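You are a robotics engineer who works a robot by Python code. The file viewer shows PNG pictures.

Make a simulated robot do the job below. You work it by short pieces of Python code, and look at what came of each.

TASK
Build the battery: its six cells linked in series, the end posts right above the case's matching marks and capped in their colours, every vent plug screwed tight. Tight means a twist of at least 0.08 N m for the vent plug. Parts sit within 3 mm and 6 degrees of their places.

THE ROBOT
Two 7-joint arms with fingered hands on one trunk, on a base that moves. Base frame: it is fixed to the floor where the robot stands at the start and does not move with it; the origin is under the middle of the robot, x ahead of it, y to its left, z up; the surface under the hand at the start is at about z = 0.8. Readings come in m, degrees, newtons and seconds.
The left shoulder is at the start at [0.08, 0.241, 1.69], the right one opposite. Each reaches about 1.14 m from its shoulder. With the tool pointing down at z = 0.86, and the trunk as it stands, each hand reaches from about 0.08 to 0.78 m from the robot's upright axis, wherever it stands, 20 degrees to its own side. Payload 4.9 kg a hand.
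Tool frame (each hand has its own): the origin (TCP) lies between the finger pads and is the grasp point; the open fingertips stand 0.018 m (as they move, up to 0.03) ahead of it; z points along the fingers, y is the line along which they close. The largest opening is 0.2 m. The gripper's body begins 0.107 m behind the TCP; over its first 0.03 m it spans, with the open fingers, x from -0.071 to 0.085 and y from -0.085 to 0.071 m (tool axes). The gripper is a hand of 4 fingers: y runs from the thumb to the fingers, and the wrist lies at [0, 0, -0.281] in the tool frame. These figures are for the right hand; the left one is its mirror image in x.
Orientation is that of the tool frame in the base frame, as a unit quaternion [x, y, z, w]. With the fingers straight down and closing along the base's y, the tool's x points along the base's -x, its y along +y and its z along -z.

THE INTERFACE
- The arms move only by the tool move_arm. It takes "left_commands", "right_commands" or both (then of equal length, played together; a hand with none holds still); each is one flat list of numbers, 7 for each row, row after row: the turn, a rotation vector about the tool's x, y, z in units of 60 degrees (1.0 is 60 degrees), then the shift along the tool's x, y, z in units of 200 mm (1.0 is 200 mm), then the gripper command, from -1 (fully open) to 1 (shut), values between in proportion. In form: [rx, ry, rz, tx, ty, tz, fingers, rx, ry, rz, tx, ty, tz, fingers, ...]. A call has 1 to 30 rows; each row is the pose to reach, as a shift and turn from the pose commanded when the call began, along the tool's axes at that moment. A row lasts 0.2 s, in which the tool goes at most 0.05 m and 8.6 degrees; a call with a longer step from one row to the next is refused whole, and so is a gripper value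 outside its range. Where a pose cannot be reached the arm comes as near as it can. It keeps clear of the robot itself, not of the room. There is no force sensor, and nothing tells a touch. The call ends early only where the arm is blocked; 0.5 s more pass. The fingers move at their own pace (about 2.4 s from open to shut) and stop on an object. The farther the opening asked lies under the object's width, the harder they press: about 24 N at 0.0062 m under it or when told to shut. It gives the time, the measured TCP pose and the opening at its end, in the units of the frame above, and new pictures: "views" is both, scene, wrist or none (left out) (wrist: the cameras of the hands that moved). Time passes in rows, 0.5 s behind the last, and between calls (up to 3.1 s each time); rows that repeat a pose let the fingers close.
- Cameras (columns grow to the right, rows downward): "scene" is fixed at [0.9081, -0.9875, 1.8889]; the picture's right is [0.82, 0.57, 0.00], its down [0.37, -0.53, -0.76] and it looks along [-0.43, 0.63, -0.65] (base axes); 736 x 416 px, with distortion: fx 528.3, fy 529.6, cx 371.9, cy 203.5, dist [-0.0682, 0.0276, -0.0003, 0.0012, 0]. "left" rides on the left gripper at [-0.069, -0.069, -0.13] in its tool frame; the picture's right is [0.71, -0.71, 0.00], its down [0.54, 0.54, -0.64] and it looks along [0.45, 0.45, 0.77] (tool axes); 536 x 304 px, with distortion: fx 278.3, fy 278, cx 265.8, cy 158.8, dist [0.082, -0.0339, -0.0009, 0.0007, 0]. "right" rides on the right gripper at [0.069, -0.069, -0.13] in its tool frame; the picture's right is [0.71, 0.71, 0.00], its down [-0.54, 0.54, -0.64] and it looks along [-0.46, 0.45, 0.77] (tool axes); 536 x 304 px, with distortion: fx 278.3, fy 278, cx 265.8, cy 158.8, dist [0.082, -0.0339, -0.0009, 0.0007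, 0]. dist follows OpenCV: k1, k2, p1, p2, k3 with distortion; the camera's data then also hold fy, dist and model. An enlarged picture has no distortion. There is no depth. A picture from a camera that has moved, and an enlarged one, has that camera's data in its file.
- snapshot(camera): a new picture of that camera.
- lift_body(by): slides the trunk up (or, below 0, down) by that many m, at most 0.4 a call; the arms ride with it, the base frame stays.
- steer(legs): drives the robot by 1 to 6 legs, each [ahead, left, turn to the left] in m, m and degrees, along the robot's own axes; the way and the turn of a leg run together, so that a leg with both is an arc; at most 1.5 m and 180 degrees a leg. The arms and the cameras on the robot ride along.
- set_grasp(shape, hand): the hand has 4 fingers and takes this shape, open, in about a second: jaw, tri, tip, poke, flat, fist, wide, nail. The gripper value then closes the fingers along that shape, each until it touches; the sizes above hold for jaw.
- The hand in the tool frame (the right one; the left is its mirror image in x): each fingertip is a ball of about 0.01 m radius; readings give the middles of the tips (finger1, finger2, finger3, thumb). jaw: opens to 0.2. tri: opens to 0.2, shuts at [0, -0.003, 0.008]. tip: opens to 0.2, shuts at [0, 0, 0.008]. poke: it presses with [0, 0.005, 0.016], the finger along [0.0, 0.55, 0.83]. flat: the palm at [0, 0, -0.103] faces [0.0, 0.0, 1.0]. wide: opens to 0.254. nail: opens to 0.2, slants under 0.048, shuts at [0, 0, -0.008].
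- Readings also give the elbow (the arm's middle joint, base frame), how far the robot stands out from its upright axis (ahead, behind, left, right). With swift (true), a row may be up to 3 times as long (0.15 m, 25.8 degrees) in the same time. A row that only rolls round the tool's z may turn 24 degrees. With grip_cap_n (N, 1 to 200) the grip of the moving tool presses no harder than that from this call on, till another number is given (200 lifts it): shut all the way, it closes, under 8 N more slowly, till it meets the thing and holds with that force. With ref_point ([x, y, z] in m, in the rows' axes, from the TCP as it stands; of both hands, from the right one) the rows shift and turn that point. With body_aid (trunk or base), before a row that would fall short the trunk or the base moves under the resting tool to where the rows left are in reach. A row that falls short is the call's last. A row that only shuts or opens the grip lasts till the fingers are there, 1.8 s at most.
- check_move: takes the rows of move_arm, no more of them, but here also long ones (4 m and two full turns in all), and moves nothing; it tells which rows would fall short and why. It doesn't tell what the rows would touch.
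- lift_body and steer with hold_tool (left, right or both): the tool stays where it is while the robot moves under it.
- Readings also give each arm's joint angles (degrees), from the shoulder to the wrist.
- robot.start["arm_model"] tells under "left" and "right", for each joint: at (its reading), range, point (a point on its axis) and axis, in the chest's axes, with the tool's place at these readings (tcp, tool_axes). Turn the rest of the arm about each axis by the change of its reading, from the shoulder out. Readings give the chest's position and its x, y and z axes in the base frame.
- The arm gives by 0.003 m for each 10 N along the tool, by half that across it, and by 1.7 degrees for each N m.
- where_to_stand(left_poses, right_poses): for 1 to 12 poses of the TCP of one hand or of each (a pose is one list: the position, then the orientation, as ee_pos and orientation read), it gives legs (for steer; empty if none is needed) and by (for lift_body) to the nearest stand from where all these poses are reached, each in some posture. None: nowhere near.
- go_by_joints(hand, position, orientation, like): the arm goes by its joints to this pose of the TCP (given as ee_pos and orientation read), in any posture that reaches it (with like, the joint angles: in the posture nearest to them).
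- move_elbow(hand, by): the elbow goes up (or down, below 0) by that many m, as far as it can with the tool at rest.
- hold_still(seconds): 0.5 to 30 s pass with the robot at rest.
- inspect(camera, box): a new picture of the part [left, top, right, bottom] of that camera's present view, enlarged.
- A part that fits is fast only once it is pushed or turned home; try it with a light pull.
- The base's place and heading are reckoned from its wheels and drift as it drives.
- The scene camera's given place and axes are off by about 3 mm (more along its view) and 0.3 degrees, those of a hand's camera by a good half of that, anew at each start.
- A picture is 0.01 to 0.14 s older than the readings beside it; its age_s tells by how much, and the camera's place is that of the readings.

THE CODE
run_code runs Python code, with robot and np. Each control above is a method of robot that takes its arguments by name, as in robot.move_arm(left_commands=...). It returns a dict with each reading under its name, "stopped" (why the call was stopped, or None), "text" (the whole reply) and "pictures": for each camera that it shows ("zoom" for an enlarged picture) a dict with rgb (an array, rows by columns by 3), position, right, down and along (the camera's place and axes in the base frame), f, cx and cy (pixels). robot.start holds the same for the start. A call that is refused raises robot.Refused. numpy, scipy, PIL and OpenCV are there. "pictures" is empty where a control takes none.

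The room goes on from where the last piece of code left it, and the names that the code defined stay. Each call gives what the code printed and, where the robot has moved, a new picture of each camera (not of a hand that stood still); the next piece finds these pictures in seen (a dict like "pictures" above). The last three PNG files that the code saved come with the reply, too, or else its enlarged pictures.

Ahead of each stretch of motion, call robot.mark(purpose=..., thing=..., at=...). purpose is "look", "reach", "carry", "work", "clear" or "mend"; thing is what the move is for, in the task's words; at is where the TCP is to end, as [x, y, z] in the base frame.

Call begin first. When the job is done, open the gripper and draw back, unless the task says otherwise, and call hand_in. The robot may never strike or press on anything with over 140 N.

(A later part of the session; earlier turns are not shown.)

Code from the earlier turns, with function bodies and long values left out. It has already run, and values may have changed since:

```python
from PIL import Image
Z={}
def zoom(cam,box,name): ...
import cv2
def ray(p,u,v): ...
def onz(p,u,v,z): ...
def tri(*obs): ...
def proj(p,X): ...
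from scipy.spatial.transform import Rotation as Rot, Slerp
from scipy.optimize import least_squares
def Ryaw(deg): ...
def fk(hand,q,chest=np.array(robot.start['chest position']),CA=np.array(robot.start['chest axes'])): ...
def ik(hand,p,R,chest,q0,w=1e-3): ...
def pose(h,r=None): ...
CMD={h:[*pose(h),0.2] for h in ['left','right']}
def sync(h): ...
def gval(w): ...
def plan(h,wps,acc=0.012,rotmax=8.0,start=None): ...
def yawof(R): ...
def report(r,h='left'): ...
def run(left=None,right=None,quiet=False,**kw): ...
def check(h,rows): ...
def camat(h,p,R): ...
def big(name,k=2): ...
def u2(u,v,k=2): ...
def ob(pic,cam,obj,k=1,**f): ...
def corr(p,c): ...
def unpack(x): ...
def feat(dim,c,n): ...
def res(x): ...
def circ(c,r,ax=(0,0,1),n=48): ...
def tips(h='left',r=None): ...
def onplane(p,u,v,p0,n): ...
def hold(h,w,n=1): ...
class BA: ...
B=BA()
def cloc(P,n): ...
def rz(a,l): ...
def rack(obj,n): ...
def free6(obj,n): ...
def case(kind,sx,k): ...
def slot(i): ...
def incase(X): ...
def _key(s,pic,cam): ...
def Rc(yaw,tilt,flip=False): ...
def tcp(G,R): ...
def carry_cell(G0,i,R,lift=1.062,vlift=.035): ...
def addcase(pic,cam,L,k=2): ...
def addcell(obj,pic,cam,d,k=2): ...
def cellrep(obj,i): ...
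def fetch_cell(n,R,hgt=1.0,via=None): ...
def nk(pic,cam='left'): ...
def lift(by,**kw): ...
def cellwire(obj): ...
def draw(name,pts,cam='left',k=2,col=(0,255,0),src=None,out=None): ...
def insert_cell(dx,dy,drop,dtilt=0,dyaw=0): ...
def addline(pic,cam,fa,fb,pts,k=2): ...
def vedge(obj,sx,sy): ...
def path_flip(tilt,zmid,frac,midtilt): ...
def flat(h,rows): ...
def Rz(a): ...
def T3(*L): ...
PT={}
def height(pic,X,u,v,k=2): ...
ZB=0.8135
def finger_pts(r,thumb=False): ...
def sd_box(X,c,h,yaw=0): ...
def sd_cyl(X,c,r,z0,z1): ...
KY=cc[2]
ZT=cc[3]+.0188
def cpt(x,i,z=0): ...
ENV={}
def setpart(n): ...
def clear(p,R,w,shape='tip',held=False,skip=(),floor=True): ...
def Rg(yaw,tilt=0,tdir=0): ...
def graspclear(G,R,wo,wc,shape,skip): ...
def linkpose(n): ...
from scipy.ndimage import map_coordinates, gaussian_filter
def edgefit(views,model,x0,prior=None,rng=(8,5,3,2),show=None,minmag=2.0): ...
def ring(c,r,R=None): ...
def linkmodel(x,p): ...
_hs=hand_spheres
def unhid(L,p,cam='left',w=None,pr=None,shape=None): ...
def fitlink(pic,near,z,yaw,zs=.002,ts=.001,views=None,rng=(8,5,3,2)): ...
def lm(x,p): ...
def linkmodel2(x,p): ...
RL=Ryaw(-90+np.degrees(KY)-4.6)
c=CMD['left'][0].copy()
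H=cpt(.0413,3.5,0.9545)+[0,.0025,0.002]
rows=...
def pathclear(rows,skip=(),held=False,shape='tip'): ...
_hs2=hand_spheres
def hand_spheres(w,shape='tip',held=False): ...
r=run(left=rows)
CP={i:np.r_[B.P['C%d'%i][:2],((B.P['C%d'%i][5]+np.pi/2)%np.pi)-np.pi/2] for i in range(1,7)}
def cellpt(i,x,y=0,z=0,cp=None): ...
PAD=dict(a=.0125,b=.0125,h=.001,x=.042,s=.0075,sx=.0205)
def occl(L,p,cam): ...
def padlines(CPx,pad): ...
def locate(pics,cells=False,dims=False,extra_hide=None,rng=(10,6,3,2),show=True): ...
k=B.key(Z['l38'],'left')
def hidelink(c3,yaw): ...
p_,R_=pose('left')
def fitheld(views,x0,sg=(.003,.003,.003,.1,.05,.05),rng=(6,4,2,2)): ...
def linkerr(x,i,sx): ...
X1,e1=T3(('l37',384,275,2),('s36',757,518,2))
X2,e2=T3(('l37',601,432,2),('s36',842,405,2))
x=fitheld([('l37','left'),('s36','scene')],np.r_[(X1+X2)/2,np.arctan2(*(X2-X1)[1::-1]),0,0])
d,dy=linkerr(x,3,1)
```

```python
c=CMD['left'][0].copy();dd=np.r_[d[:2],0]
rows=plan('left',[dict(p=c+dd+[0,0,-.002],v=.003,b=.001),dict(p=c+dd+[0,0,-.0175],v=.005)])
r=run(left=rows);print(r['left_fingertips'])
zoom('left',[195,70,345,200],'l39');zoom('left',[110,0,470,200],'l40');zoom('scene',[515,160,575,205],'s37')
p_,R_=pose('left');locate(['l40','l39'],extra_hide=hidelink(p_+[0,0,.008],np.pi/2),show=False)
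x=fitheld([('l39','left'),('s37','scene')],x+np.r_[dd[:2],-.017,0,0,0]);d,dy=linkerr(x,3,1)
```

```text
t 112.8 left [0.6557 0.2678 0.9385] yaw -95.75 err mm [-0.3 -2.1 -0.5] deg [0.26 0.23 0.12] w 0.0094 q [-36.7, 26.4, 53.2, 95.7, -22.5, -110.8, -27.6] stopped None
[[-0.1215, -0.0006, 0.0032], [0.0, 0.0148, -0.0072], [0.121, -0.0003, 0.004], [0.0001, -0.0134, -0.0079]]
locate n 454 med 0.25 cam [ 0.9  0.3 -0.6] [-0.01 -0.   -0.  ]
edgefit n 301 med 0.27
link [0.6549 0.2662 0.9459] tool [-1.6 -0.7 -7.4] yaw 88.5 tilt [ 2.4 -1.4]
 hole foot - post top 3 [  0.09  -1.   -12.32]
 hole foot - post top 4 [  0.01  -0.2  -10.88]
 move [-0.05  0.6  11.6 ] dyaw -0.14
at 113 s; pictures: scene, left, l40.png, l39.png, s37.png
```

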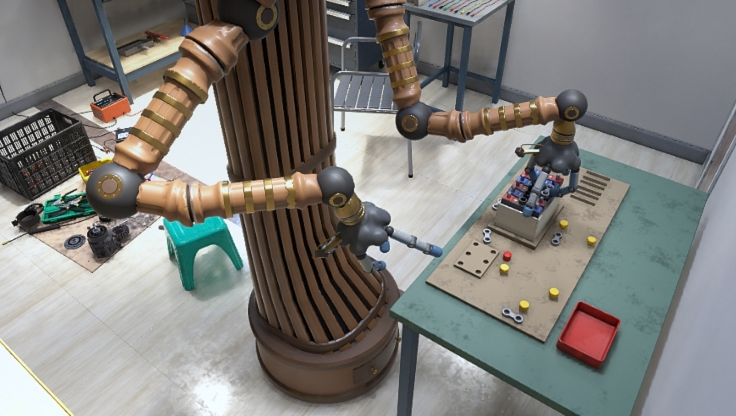

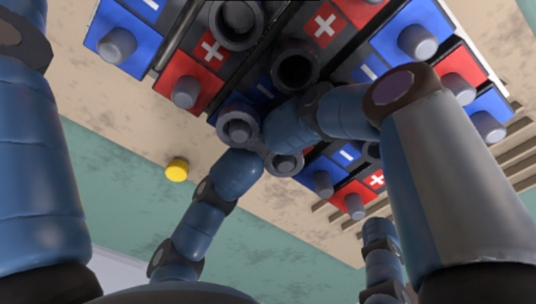

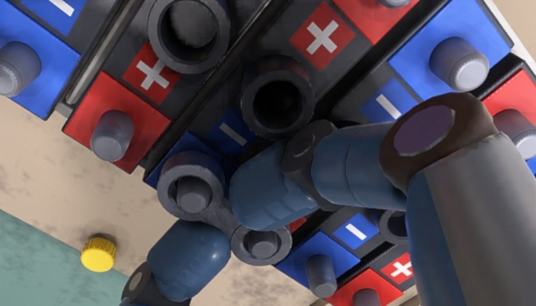

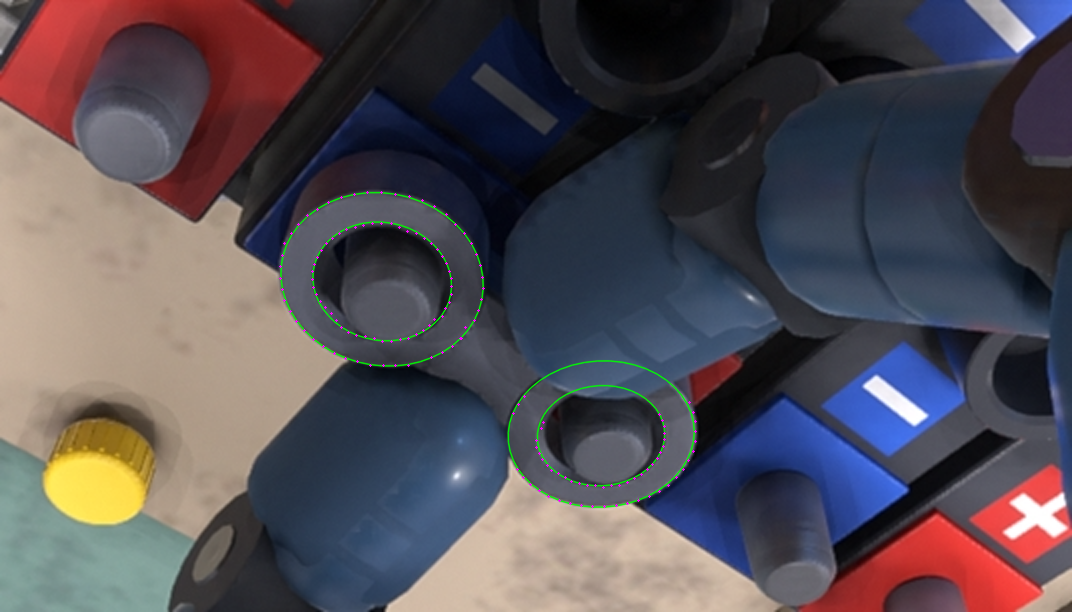

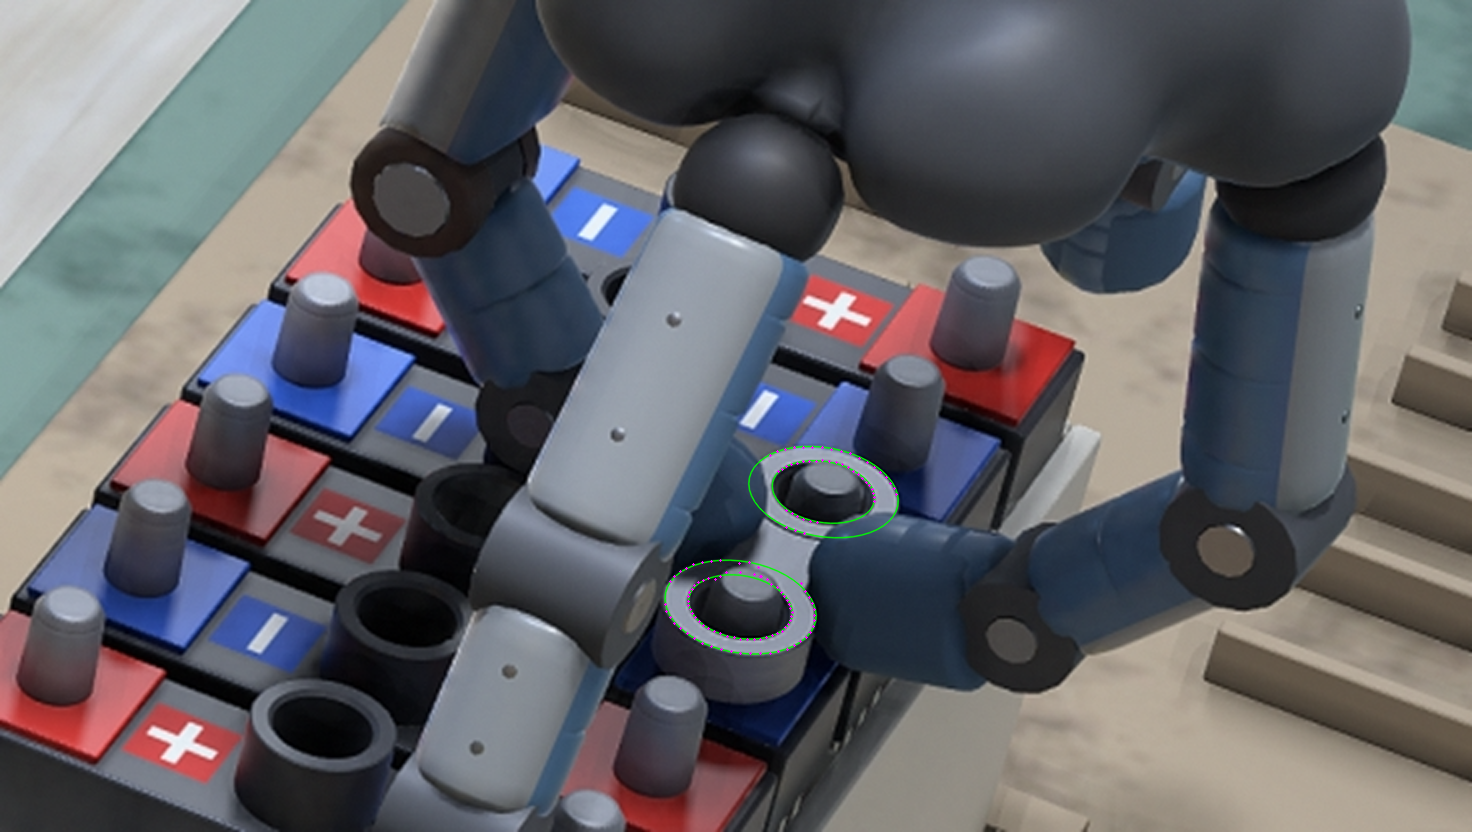

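```python
robot.mark(purpose='work',thing='link',at=cpt(.042,3.5,.934).tolist())
c=CMD['left'][0].copy()
r=run(left=plan('left',[dict(p=c+[0,0.0006,-.0055],v=.003)]));print(r['left_fingertips'])
def look_link(n,x,i,sx,sbox=[515,160,575,205],show=False):
    zoom('left',[195,70,345,200],'la'+n);zoom('left',[110,0,470,200],'lb'+n);zoom('scene',sbox,'s'+n)
    locate(['lb'+n,'la'+n],extra_hide=hidelink(x[:3],np.pi/2),show=False)
    x=fitheld([('la'+n,'left'),('s'+n,'scene')],x);d,dy=linkerr(x,i,sx);return x,d,dy
x,d,dy=look_link('41',x+[0,0,-.003,0,0,0],3,1)
```

```text
t 113.4 left [0.6541 0.2682 0.9367] yaw -95.75 err mm [-1.9 -2.3  3.2] deg [0.19 0.64 0.12] w 0.0104 q [-36.3, 26.6, 53.1, 95.0, -22.9, -110.8, -27.6] stopped None
[[-0.1215, -0.0006, 0.0032], [-0.0002, 0.0139, -0.0076], [0.121, -0.0003, 0.004], [-0.0004, -0.0124, -0.0094]]
locate n 486 med 0.26 cam [ 0.4  0.2 -1. ] [-0.04 -0.12  0.06]
edgefit n 302 med 0.28
link [0.6552 0.2669 0.9431] tool [-1.2  1.1 -6.4] yaw 86.73 tilt [ 0.  -0.9]
 hole foot - post top 3 [ -0.28  -0.69 -14.5 ]
 hole foot - post top 4 [  0.68   0.09 -14.45]
 move [-0.2   0.3  14.48] dyaw 1.66
at 113 s; pictures: scene, lb41.png, la41.png, s41.png
```

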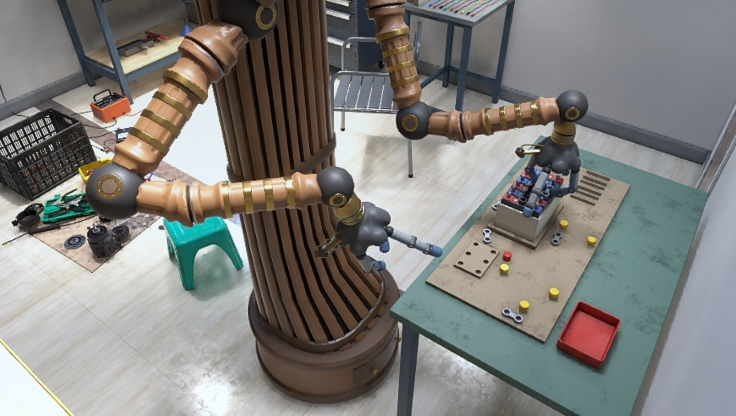

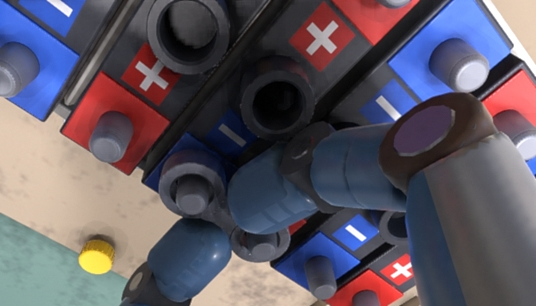

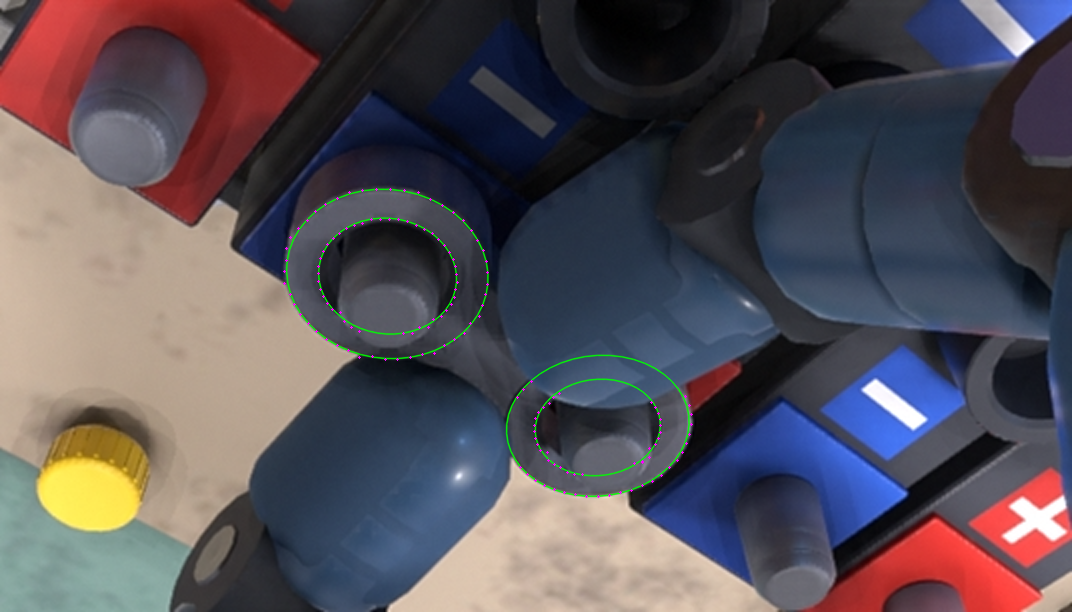

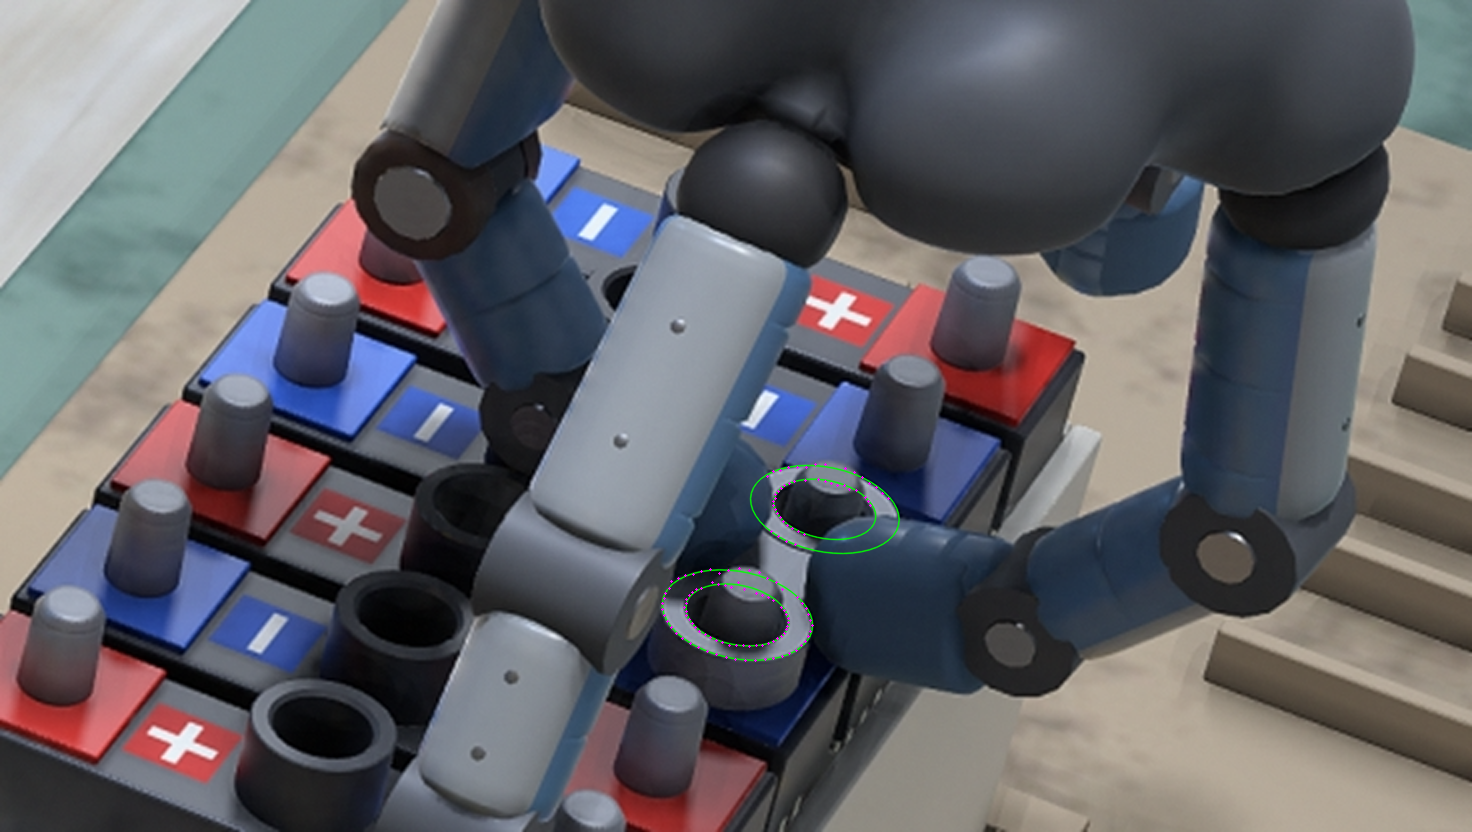

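```python
c=CMD['left'][0].copy()+[0.0003,-0.001,0];R=CMD['left'][1]
rows=[(c+[0,0,.005],R,.017),(c+[0,0,.011],R,.017),(c+[0,0,.016],R,.008),(c+[0,0,.016],R,0),(c+[0,0,.013],R,0),(c+[0,0,.010],R,0),(c+[0,0,.007],R,0)]
r=run(left=rows,grip_cap_n=10);print(r['left_fingertips'])
x,d,dy=look_link('42',x,3,1)
```

```text
t 115.8 left [0.6562 0.2695 0.9421] yaw -95.59 err mm [-0.1 -0.   1.6] deg [ 0.16 -0.01  0.28] w 0.0 q [-37.1, 26.7, 53.9, 96.0, -22.9, -110.8, -28.0] stopped None
[[-0.1259, -0.0005, 0.0011], [-0.0004, 0.0068, -0.0097], [0.1255, 0.0001, 0.0008], [0.0001, -0.0071, -0.0098]]
locate n 415 med 0.25 cam [ 0.3  0.9 -0.5] [-0.02 -0.29 -0.2 ]
edgefit n 212 med 0.27
link [0.6553 0.2667 0.9432] tool [-2.8 -0.7 -1.2] yaw 88.27 tilt [ 0.8 -0.7]
 hole foot - post top 3 [  0.23  -0.76 -14.51]
 hole foot - post top 4 [  0.3    0.05 -14.05]
 move [-0.27  0.35 14.28] dyaw 0.12
at 116 s; pictures: scene, left, lb42.png, la42.png, s42.png
```

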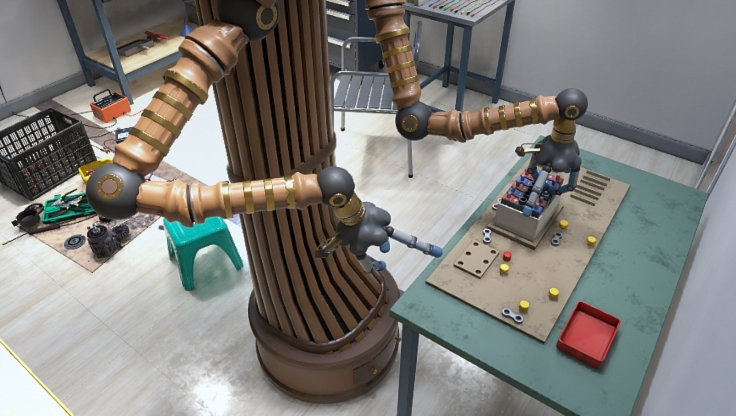

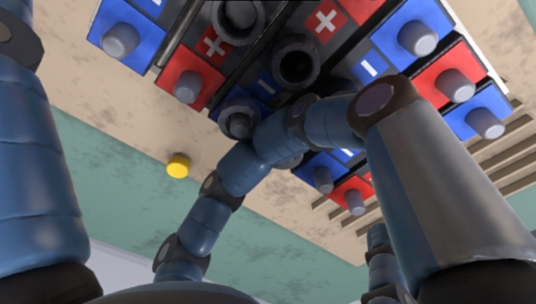

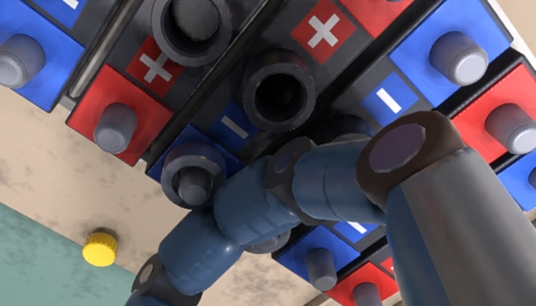

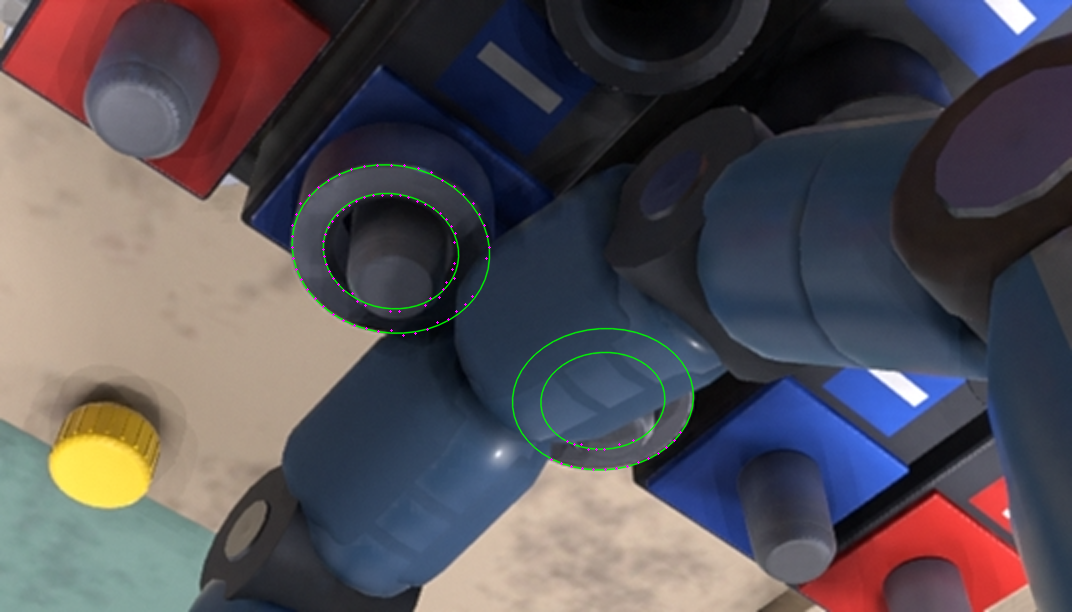

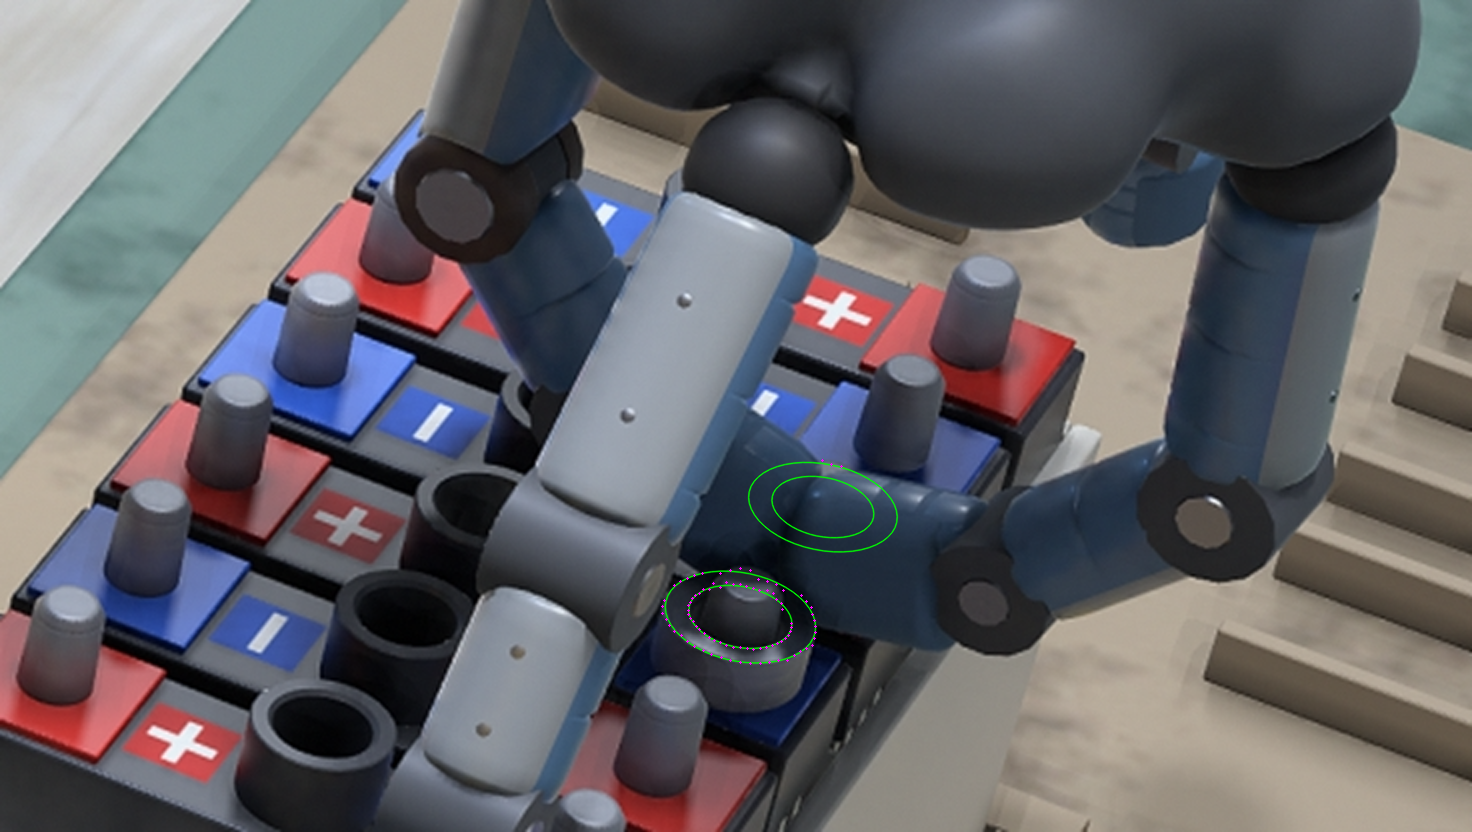

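```python
c=CMD['left'][0].copy()+[-0.0005,-0.0015,0]
r=run(left=[(c+[0,0,-.002],R,0),(c+[0,0,-.0045],R,0)])
x,d,dy=look_link('43',x,3,1)
rows=[(c+[0,0,.003],R,0),(c+[0,0,.008],R,.008),(c+[0,0,.008],R,.021),(c+[0,0,.003],R,.021),(c+[0,0,-.001],R,.021),(c+[0,0,-.001],R,0)]
r=run(left=rows,grip_cap_n=6);print(r['left_fingertips'])
x,d,dy=look_link('44',x,3,1)
```

```text
t 116.5 left [0.6572 0.2671 0.94  ] yaw -95.75 err mm [ 1.4 -0.9  4. ] deg [ 0.32 -0.18  0.12] w 0.0 q [-37.2, 26.6, 53.9, 96.0, -22.8, -110.4, -27.7] stopped None
locate n 443 med 0.24 cam [ 1.5 -0.1 -1.3] [ 0.01 -0.23 -0.13]
edgefit n 218 med 0.27
link [0.6553 0.2667 0.9433] tool [-0.6 -1.9 -3.3] yaw 88.15 tilt [ 0.9 -0.5]
 hole foot - post top 3 [  0.18  -0.8  -14.49]
 hole foot - post top 4 [  0.32   0.01 -13.98]
 move [-0.25  0.4  14.24] dyaw 0.24
t 119.5 left [0.6552 0.2656 0.9379] yaw -95.84 err mm [-0.6 -2.4 -1.6] deg [0.26 0.23 0.04] w 0.0094 q [-37.4, 26.3, 53.7, 96.0, -22.5, -110.7, -27.4] stopped None
[[-0.136, 0.0001, -0.0042], [0.0002, 0.0146, -0.0079], [0.1358, 0.0008, -0.0036], [-0.0003, -0.0147, -0.0078]]
locate n 456 med 0.25 cam [ 0.5 -0.4 -2.1] [-0.04  0.01 -0.05]
edgefit n 282 med 0.45
link [0.6547 0.2672 0.9431] tool [ 1.6 -0.7 -5.2] yaw 87.19 tilt [ 0.1 -0.3]
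 hole foot - post top 3 [ -0.7   -0.38 -14.47]
 hole foot - post top 4 [ -0.01   0.42 -14.4 ]
 move [ 0.36 -0.02 14.44] dyaw 1.2
at 119 s; pictures: scene, left, lb44.png, la44.png, s44.png
```

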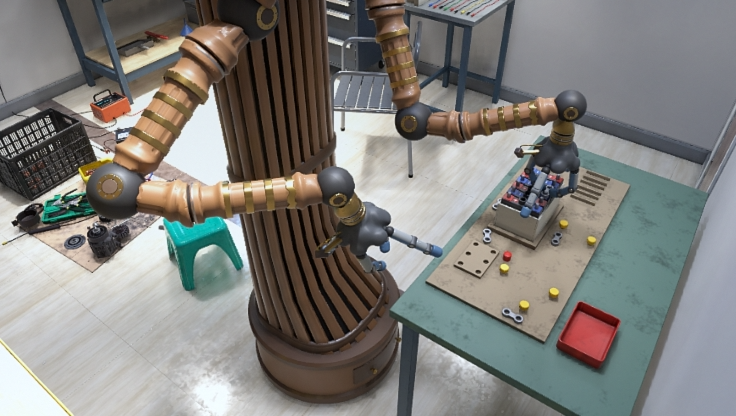

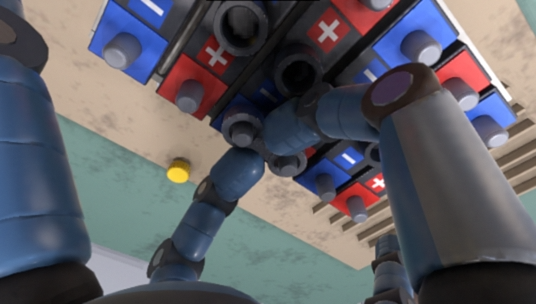

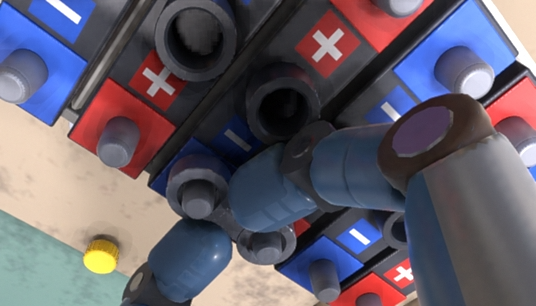

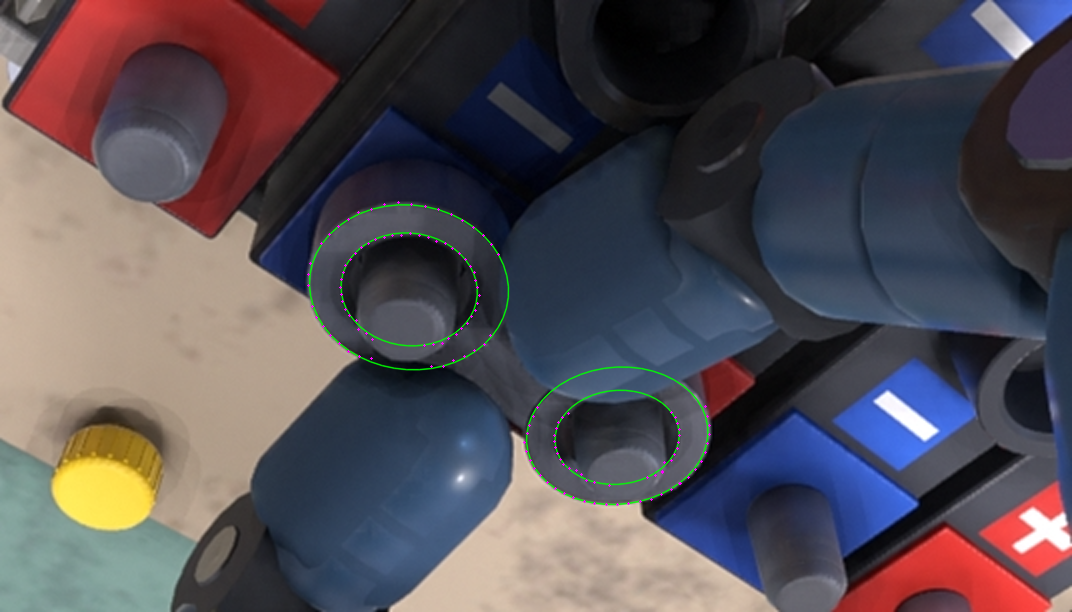

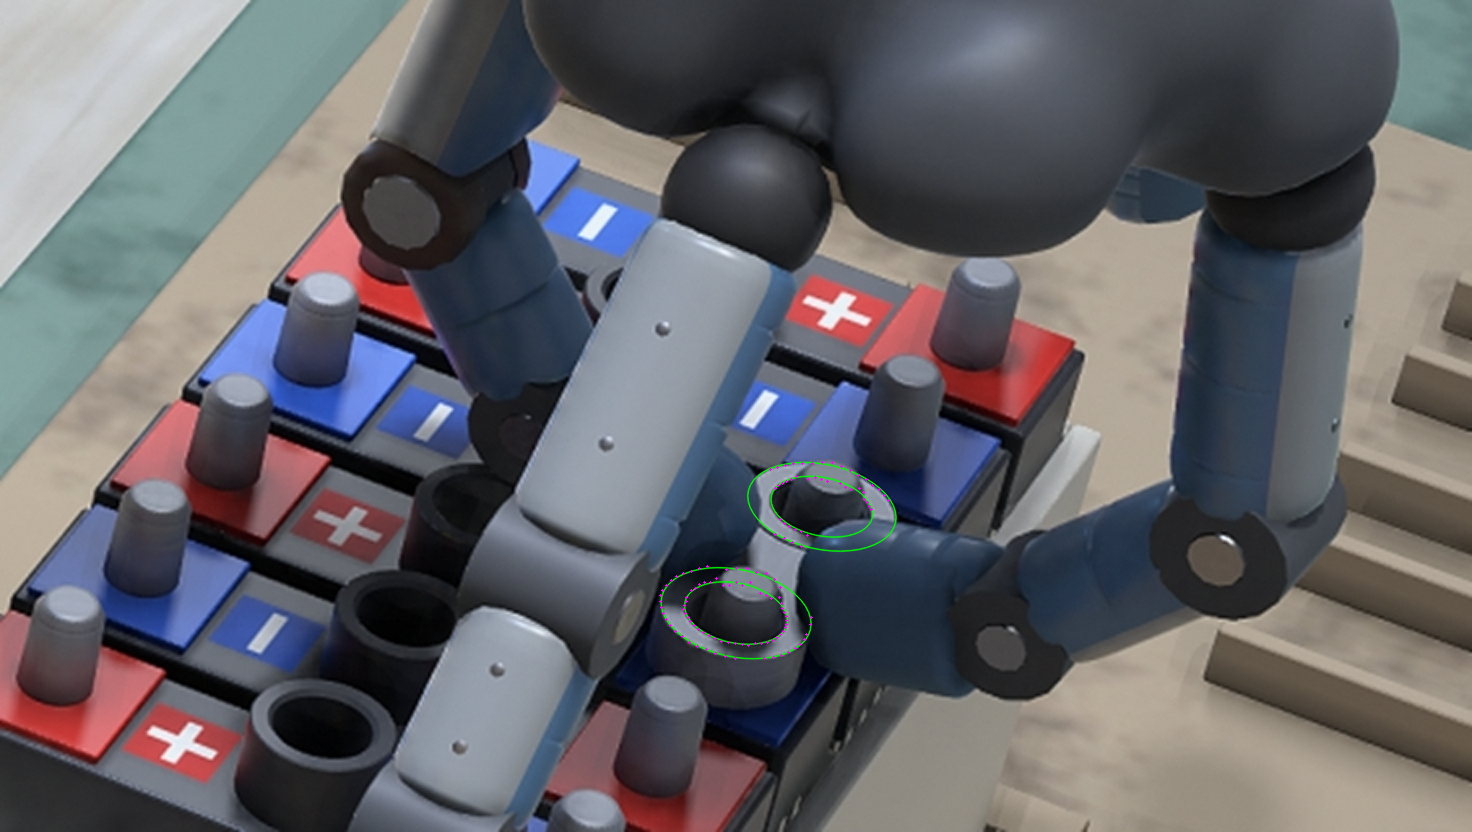

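```python
c=CMD['left'][0].copy()
r=run(left=[(c+[0,0,.002],R,0),(c+[0,0,.0045],R,0)]);print(r['left_fingertips'])
x,d,dy=look_link('45',x+[0,0,.002,0,0,0],3,1)
```

```text
t 120.4 left [0.6555 0.2673 0.9413] yaw -95.84 err mm [-0.3 -0.7 -2.7] deg [0.09 0.08 0.04] w 0.0084 q [-37.1, 26.5, 53.5, 96.2, -22.6, -111.0, -27.7] stopped None
[[-0.1282, -0.0002, 0.0004], [0.0002, 0.0146, -0.0079], [0.1283, 0.0003, -0.0003], [-0.0003, -0.0147, -0.0078]]
locate n 472 med 0.25 cam [ 0.4 -0.1 -0.1] [ 0.07 -0.01 -0.11]
edgefit n 262 med 0.47
link [0.6555 0.2681 0.9436] tool [ 0.8 -0.1 -2.3] yaw 85.06 tilt [-0.4  0.3]
 hole foot - post top 3 [ -0.61   0.46 -13.81]
 hole foot - post top 4 [  1.31   1.17 -14.04]
 move [-0.35 -0.82 13.93] dyaw 3.32
at 120 s; pictures: scene, left, lb45.png, la45.png, s45.png
```

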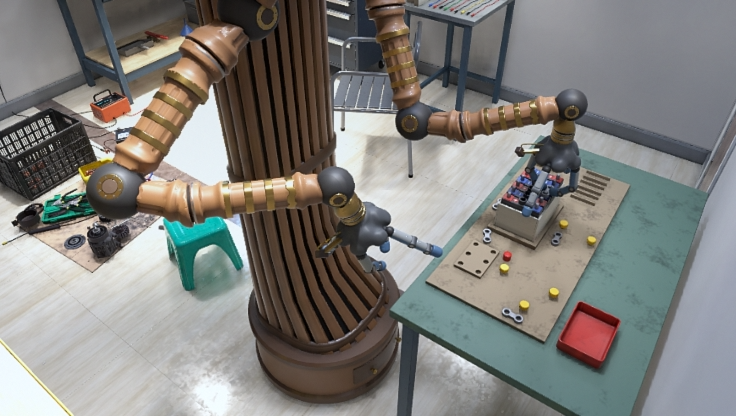

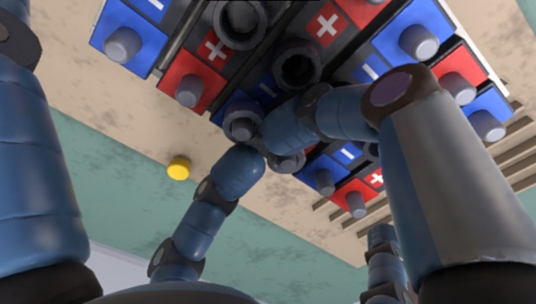

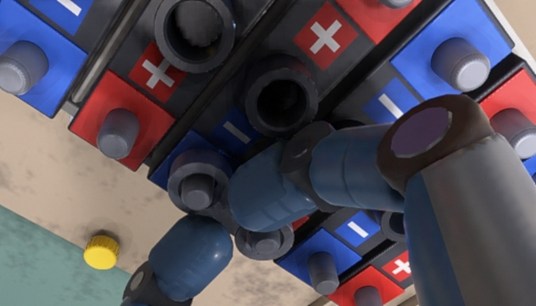

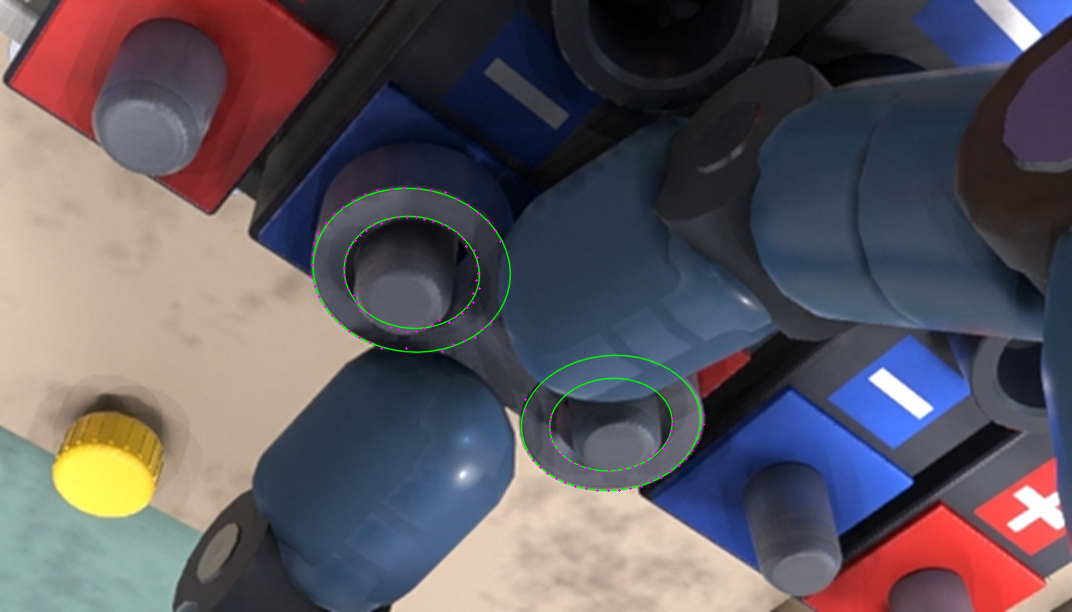

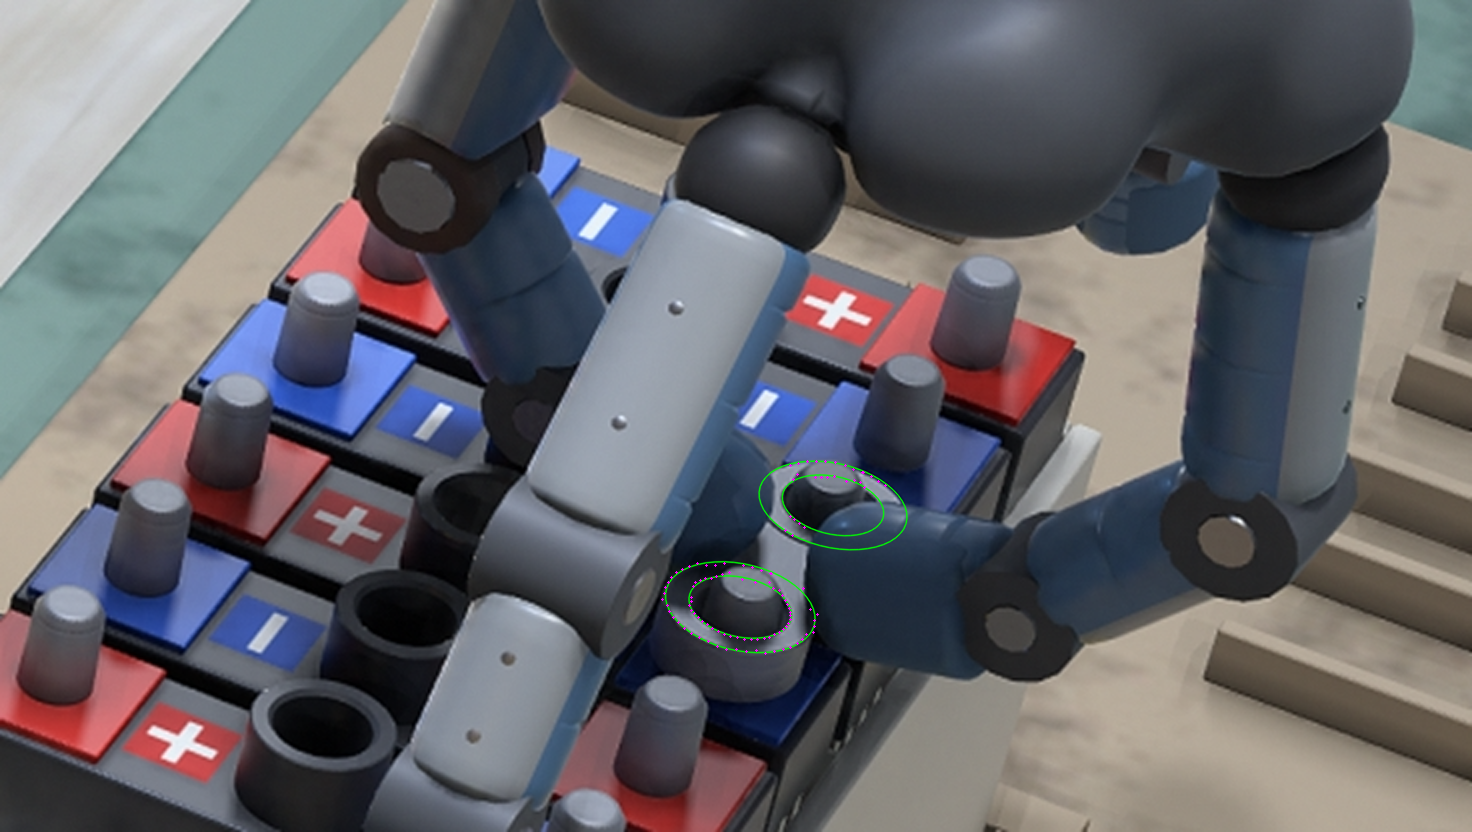

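```python
def onlink(i,sx):
    ENV[f'on_L{i}']=lambda X:np.minimum(sd_cyl(X,cellpt(i,sx*.042),.0115,ZT,ZT+.0116),sd_cyl(X,cellpt(i+1,sx*.042),.0115,ZT,ZT+.0116))
onlink(3,1)
def nailgrasp(n,G=None,ang=None,offs=(0,-6,6,-12,12),tl=((0,0),)):
    if G is None: G,ang=linkpose(n)
    out=[]
    for flip in (0,180):
        for o in offs:
            for t,td in tl:
                y=(ang+o+flip+180)%360-180;R=Rg(y,t,td);T=np.r_[G[:2],ZB+.0025]
                out.append((min(clear(T,R,.025,'nail',False,[n]),clear(T+[0,0,.02],R,.012,'nail',True,[n])),round(y),o,t,td))
    return sorted(out,reverse=True)
for n in ['k1','k2','k3']:
    print(n,linkpose(n))
    for a in nailgrasp(n)[:6]: print('   ',a)
for a in nailgrasp('k1',tl=[(t,td) for t in (4,8) for td in range(0,360,45)])[:6]: print('   ',a)
```

```text
k1 (array([0.55  , 0.1222, 0.824 ]), np.float64(-64.15990821664252))
    ((-0.0112, 'heads', 'palm'), 116, 0, 0, 0)
    ((-0.0112, 'heads', 'palm'), -64, 0, 0, 0)
    ((-0.0119, 'heads', 'palm'), 122, 6, 0, 0)
    ((-0.0119, 'heads', 'palm'), 110, -6, 0, 0)
    ((-0.0119, 'heads', 'palm'), -58, 6, 0, 0)
    ((-0.0119, 'heads', 'palm'), -70, -6, 0, 0)
k2 (array([ 0.7277, -0.1064,  0.824 ]), np.float64(-3.3948328982056744))
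    ((-0.014, 'tray', 'f3s2'), -171, 12, 0, 0)
    ((-0.014, 'tray', 'f3s2'), -177, 6, 0, 0)
    ((-0.014, 'tray', 'f1s2'), 9, 12, 0, 0)
    ((-0.014, 'tray', 'f1s2'), 3, 6, 0, 0)
    ((-0.0144, 'Bp', 'f4s2'), 177, 0, 0, 0)
    ((-0.0144, 'Bp', 'f2s2'), -3, 0, 0, 0)
k3 (array([0.7241, 0.2287, 0.824 ]), np.float64(95.03483191810732))
    ((-0.0325, 'case', 'f4s0'), -73, 12, 0, 0)
    ((-0.0325, 'case', 'f2s0'), 107, 12, 0, 0)
    ((-0.0345, 'case', 'f4s0'), -79, 6, 0, 0)
    ((-0.0345, 'case', 'f2s0'), 101, 6, 0, 0)
    ((-0.0357, 'case', 'f4s0'), -85, 0, 0, 0)
    ((-0.0357, 'case', 'f2s0'), 95, 0, 0, 0)
    ((-0.0033, 'plate', 'f3s2'), 122, 6, 8, 225)
    ((-0.0033, 'plate', 'f1s2'), -58, 6, 8, 225)
    ((-0.005, 'heads', 'palm'), 116, 0, 4, 225)
    ((-0.005, 'heads', 'palm'), -64, 0, 4, 225)
    ((-0.0056, 'plate', 'f3s2'), 122, 6, 4, 270)
    ((-0.0056, 'plate', 'f1s2'), -58, 6, 4, 270)
at 120 s; pictures: none, as the robot has not moved
```

```python
cs=B.cam('s30','scene')
for nm,(u,v,z) in dict(railN_e=(1008,238,ZB+.0095),railF_w=(1205,592,ZB+.0095)).items(): print(nm,onz(cs,*u2(u,v),z))
cs=B.cam('s19','scene')
for nm,(u,v,z) in dict(r1w=(551,371,ZB+.0095),r1e=(694,421,ZB+.0095),corner=(570,265,ZB),edge=(200,715,ZB)).items(): print(nm,onz(cs,*u2(u,v),z))
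cl=B.cam('l14','left')
for nm,(u,v,z) in dict(r1=(648,58,ZB+.0095),r1b=(470,228,ZB+.0095),frame=(184,235,ZB+.012)).items(): print(nm,onz(cl,*u2(u,v),z))
cl=B.cam('l15','left')
for nm,(u,v,z) in dict(r1e=(849,450,ZB+.0095),r1w=(1030,332,ZB+.0095)).items(): print(nm,onz(cl,*u2(u,v),z))
def best(n,shape,wc,zs=(.0155,),tls=(0,4,8),yaws=range(-180,180,5),held=False,pos=None,skip=()):
    out=[];P_=PT[n] if pos is None else pos
    for z in zs:
        for t in tls:
            for td in (range(0,360,45) if t else [0]):
                for y in yaws:
                    R=Rg(y,t,td);T=tcp(np.r_[P_[:2],ZB+z],R);S,_=hand_spheres(wc+.007,shape);X=T+R.apply(S[:,:3])
                    if (X[:,2]-S[:,3]).min()<ZB+.001: continue
                    out.append((clear(T,R,wc+.007,shape,held,[n,*skip]),y,t,td,z))
    return sorted(out,reverse=True)
for n,wc in (('F',.026),('blue',.0225),('D',.026)):
    b=best(n,'tip',wc,skip=['k3','k5'],yaws=range(-180,180,5))
    for t in (0,4,8): print(n,[x for x in b if x[2]==t][:2])
```

```text
railN_e [0.6145 0.55   0.823 ]
railF_w [0.6922 0.4504 0.823 ]
r1w [0.5345 0.5162 0.823 ]
r1e [0.6135 0.5161 0.823 ]
corner [0.5022 0.6325 0.8135]
edge [0.4966 0.1691 0.8135]
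r1 [0.532  0.4543 0.823 ]
r1b [0.6092 0.4532 0.823 ]
frame [0.6918 0.3832 0.8255]
r1e [0.6122 0.4513 0.823 ]
r1w [0.5337 0.4522 0.823 ]
F [((-0.0005, 'case', 'f2s0'), -135, 0, 0, 0.0155), ((-0.0018, 'heads', 'f3s0'), 50, 0, 0, 0.0155)]
F [((0.0008, 'railsN', 'f4s2'), -130, 4, 180, 0.0155), ((0.0008, 'railsN', 'f4s2'), -130, 4, 90, 0.0155)]
F [((0.0009, 'railsN', 'f4s2'), -125, 8, 180, 0.0155), ((0.0004, 'railsN', 'f2s2'), 55, 8, 180, 0.0155)]
blue [((-0.0008, 'post6+1', 'palm'), 125, 0, 0, 0.0155), ((-0.0017, 'case', 'f2s0'), 130, 0, 0, 0.0155)]
blue [((0.0055, 'heads', 'f3s0'), 125, 4, 90, 0.0155), ((0.0053, 'case', 'f2s0'), 125, 4, 45, 0.0155)]
blue [((0.0094, 'case', 'f3s0'), 120, 8, 45, 0.0155), ((0.0088, 'case', 'f4s0'), -60, 8, 45, 0.0155)]
D [((-0.0154, 'case', 'f1s0'), 125, 0, 0, 0.0155), ((-0.0155, 'case', 'f1s0'), 130, 0, 0, 0.0155)]
D [((-0.0121, 'case', 'f1s0'), 125, 4, 0, 0.0155), ((-0.0124, 'case', 'f2s0'), 125, 4, 315, 0.0155)]
D [((-0.0081, 'case', 'f1s0'), 125, 8, 0, 0.0155), ((-0.0094, 'case', 'f2s0'), 125, 8, 45, 0.0155)]
at 120 s; pictures: none, as the robot has not moved
```

```python
ENV['railsN']=lambda X:sd_box(X,np.array([.5745,.533,ZB+.005]),np.array([.0395,.0815,.005]),KY)
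ENV['railsF']=lambda X:sd_box(X,np.array([.7335,.5285,ZB+.005]),np.array([.0395,.0815,.005]),KY)
def onboard(P):
    P=np.atleast_2d(P);xw=.4945+(P[:,1])*.0122;xe=.8251+P[:,1]*.0245
    return np.min([P[:,0]-xw,xe-P[:,0],P[:,1]+.1235,.625-P[:,1]])
def tract(lead,trail,path):
    L=[];a=np.array(lead[:2]);b=np.array(trail[:2])
    for q in path:
        n=max(2,int(np.linalg.norm(q-a)/.004));a0=a.copy()
        for t in np.linspace(0,1,n)[1:]:
            a=a0+(q-a0)*t;b=a+(b-a)/np.linalg.norm(b-a)*.0331;L.append((a,b))
    return np.array(L)
def evaldrag(n,lead,path,skip=()):
    other='b' if lead=='a' else 'a';L=tract(PT[n+lead],PT[n+other],[np.array(q) for q in path]);P=L.reshape(-1,2);X=np.c_[P,np.full(len(P),ZB+.005)]
    c1=min(min((f(X).min()-.0115) for k,f in ENV.items() if k!=n and k not in skip and not k.startswith(('neck','post','on_','heads'))),onboard(P)-.008)
    a,b=L[-1];G=(a+b)/2;ang=np.degrees(np.arctan2(*(b-a)[::-1]));nrm=np.array([-(b-a)[1],(b-a)[0]])/.0331
    c2=onboard([G+nrm*.022,G-nrm*.022])
    if c1<.002 or c2<.0: return -1,c1,c2,G,ang
    R=Rg(ang);T=np.r_[G,ZB+.0025];c3=clear(T,R,.025,'nail',False,[n,*skip])
    return c3,round(c1,4),round(c2,4),G,round(ang%180)
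def searchdrag(n,skip=(),lens=np.arange(.03,.22,.015),need=.008,via=None):
    for ln in lens:
        out=[]
        for lead in 'ab':
            for dr in range(0,360,8):
                q=(PT[n+lead][:2] if via is None else np.array(via[-1]))+ln*np.array([np.cos(np.radians(dr)),np.sin(np.radians(dr))]);e=evaldrag(n,lead,(via or [])+[q],skip)
                if e[0]!=-1: out.append((e[0],lead,dr,round(ln,3),q,*e[1:]))
        out.sort(key=lambda a:-a[0][0])
        if out: print(n,out[0])
        if out and out[0][0][0]>need: break
PD0=PT['D'].copy();PT['D']=np.array([.76,.33,.8324])
searchdrag('k3');searchdrag('k2');searchdrag('k1',skip=['k3'],lens=np.arange(.09,.24,.015));searchdrag('k5',lens=np.arange(.12,.2,.01))
```

```text
k3 ((-0.0039, 'case', 'f1s0'), 'b', 8, np.float64(0.03), array([0.7524, 0.2495]), np.float64(0.0255), np.float64(0.0715), array([0.742 , 0.2366]), 51)
k3 ((-0.0045, 'on_L3', 'cam'), 'b', 40, np.float64(0.045), array([0.7572, 0.2742]), np.float64(0.0252), np.float64(0.0649), array([0.748 , 0.2604]), 56)
k3 ((-0.0028, 'Cp', 'f3s2'), 'a', 288, np.float64(0.06), array([0.7441, 0.1551]), np.float64(0.0224), np.float64(0.0686), array([0.7397, 0.171 ]), 106)
k3 ((-0.0018, 'frame', 'f2s2'), 'a', 280, np.float64(0.075), array([0.7386, 0.1383]), np.float64(0.0223), np.float64(0.0713), array([0.7359, 0.1546]), 99)
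k3 ((0.0038, 'Cp', 'f3s2'), 'a', 280, np.float64(0.09), array([0.7412, 0.1235]), np.float64(0.0223), np.float64(0.0685), array([0.7385, 0.1398]), 100)
k3 ((0.0086, 'heads', 'palm'), 'a', 272, np.float64(0.105), array([0.7293, 0.1072]), np.float64(0.0223), np.float64(0.0775), array([0.7286, 0.1237]), 92)
k2 ((0.0142, 'Cp', 'f3s2'), 'b', 144, np.float64(0.03), array([ 0.7201, -0.0897]), np.float64(0.0053), np.float64(0.0063), array([ 0.7071, -0.1   ]), 38)
k1 ((-0.0266, 'case', 'f4s0'), 'b', 0, np.float64(0.09), array([0.6473, 0.1072]), np.float64(0.0092), np.float64(0.1331), array([0.6308, 0.1088]), 175)
k1 ((-0.0265, 'case', 'f4s0'), 'b', 0, np.float64(0.105), array([0.6623, 0.1072]), np.float64(0.0092), np.float64(0.1488), array([0.6457, 0.1083]), 176)
k1 ((-0.0231, 'case', 'f4s0'), 'b', 0, np.float64(0.12), array([0.6773, 0.1072]), np.float64(0.0091), np.float64(0.1643), array([0.6607, 0.1079]), 178)
k1 ((-0.0091, 'case', 'f4s0'), 'b', 0, np.float64(0.135), array([0.6923, 0.1072]), np.float64(0.0092), np.float64(0.152), array([0.6757, 0.1077]), 178)
k1 ((-0.006, 'neck1', 'cam'), 'b', 0, np.float64(0.15), array([0.7073, 0.1072]), np.float64(0.0092), np.float64(0.1369), array([0.6907, 0.1075]), 179)
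k1 ((-0.0034, 'neck1', 'cam'), 'b', 0, np.float64(0.165), array([0.7223, 0.1072]), np.float64(0.0091), np.float64(0.1217), array([0.7057, 0.1074]), 179)
k1 ((-0.0019, 'post1+1', 'cam'), 'a', 352, np.float64(0.18), array([0.721 , 0.1121]), np.float64(0.0039), np.float64(0.1212), array([0.7046, 0.1141]), 173)
k1 ((-0.0078, 'post2+1', 'cam'), 'a', 0, np.float64(0.195), array([0.7378, 0.1372]), np.float64(0.0041), np.float64(0.1064), array([0.7212, 0.137 ]), 1)
k1 ((0.0007, 'post1+1', 'cam'), 'b', 0, np.float64(0.21), array([0.7673, 0.1072]), np.float64(0.0091), np.float64(0.0765), array([0.7507, 0.1073]), 180)
k1 ((0.0104, 'red', 'f1s2'), 'b', 0, np.float64(0.225), array([0.7823, 0.1072]), np.float64(0.0091), np.float64(0.0615), array([0.7657, 0.1073]), 180)
k5 ((-0.0123, 'heads', 'palm'), 'b', 88, np.float64(0.12), array([0.5235, 0.4111]), np.float64(0.0064), np.float64(0.0016), array([0.5229, 0.3946]), 88)
k5 ((-0.0119, 'heads', 'palm'), 'b', 88, np.float64(0.13), array([0.5238, 0.4211]), np.float64(0.0064), np.float64(0.0018), array([0.5232, 0.4046]), 88)
k5 ((-0.006, 'heads', 'palm'), 'b', 88, np.float64(0.14), array([0.5242, 0.4311]), np.float64(0.0064), np.float64(0.002), array([0.5236, 0.4146]), 88)
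k5 ((-0.0028, 'F', 'f2s1'), 'b', 88, np.float64(0.15), array([0.5245, 0.4411]), np.float64(0.0027), np.float64(0.0023), array([0.5239, 0.4246]), 88)
at 120 s; pictures: none, as the robot has not moved
```

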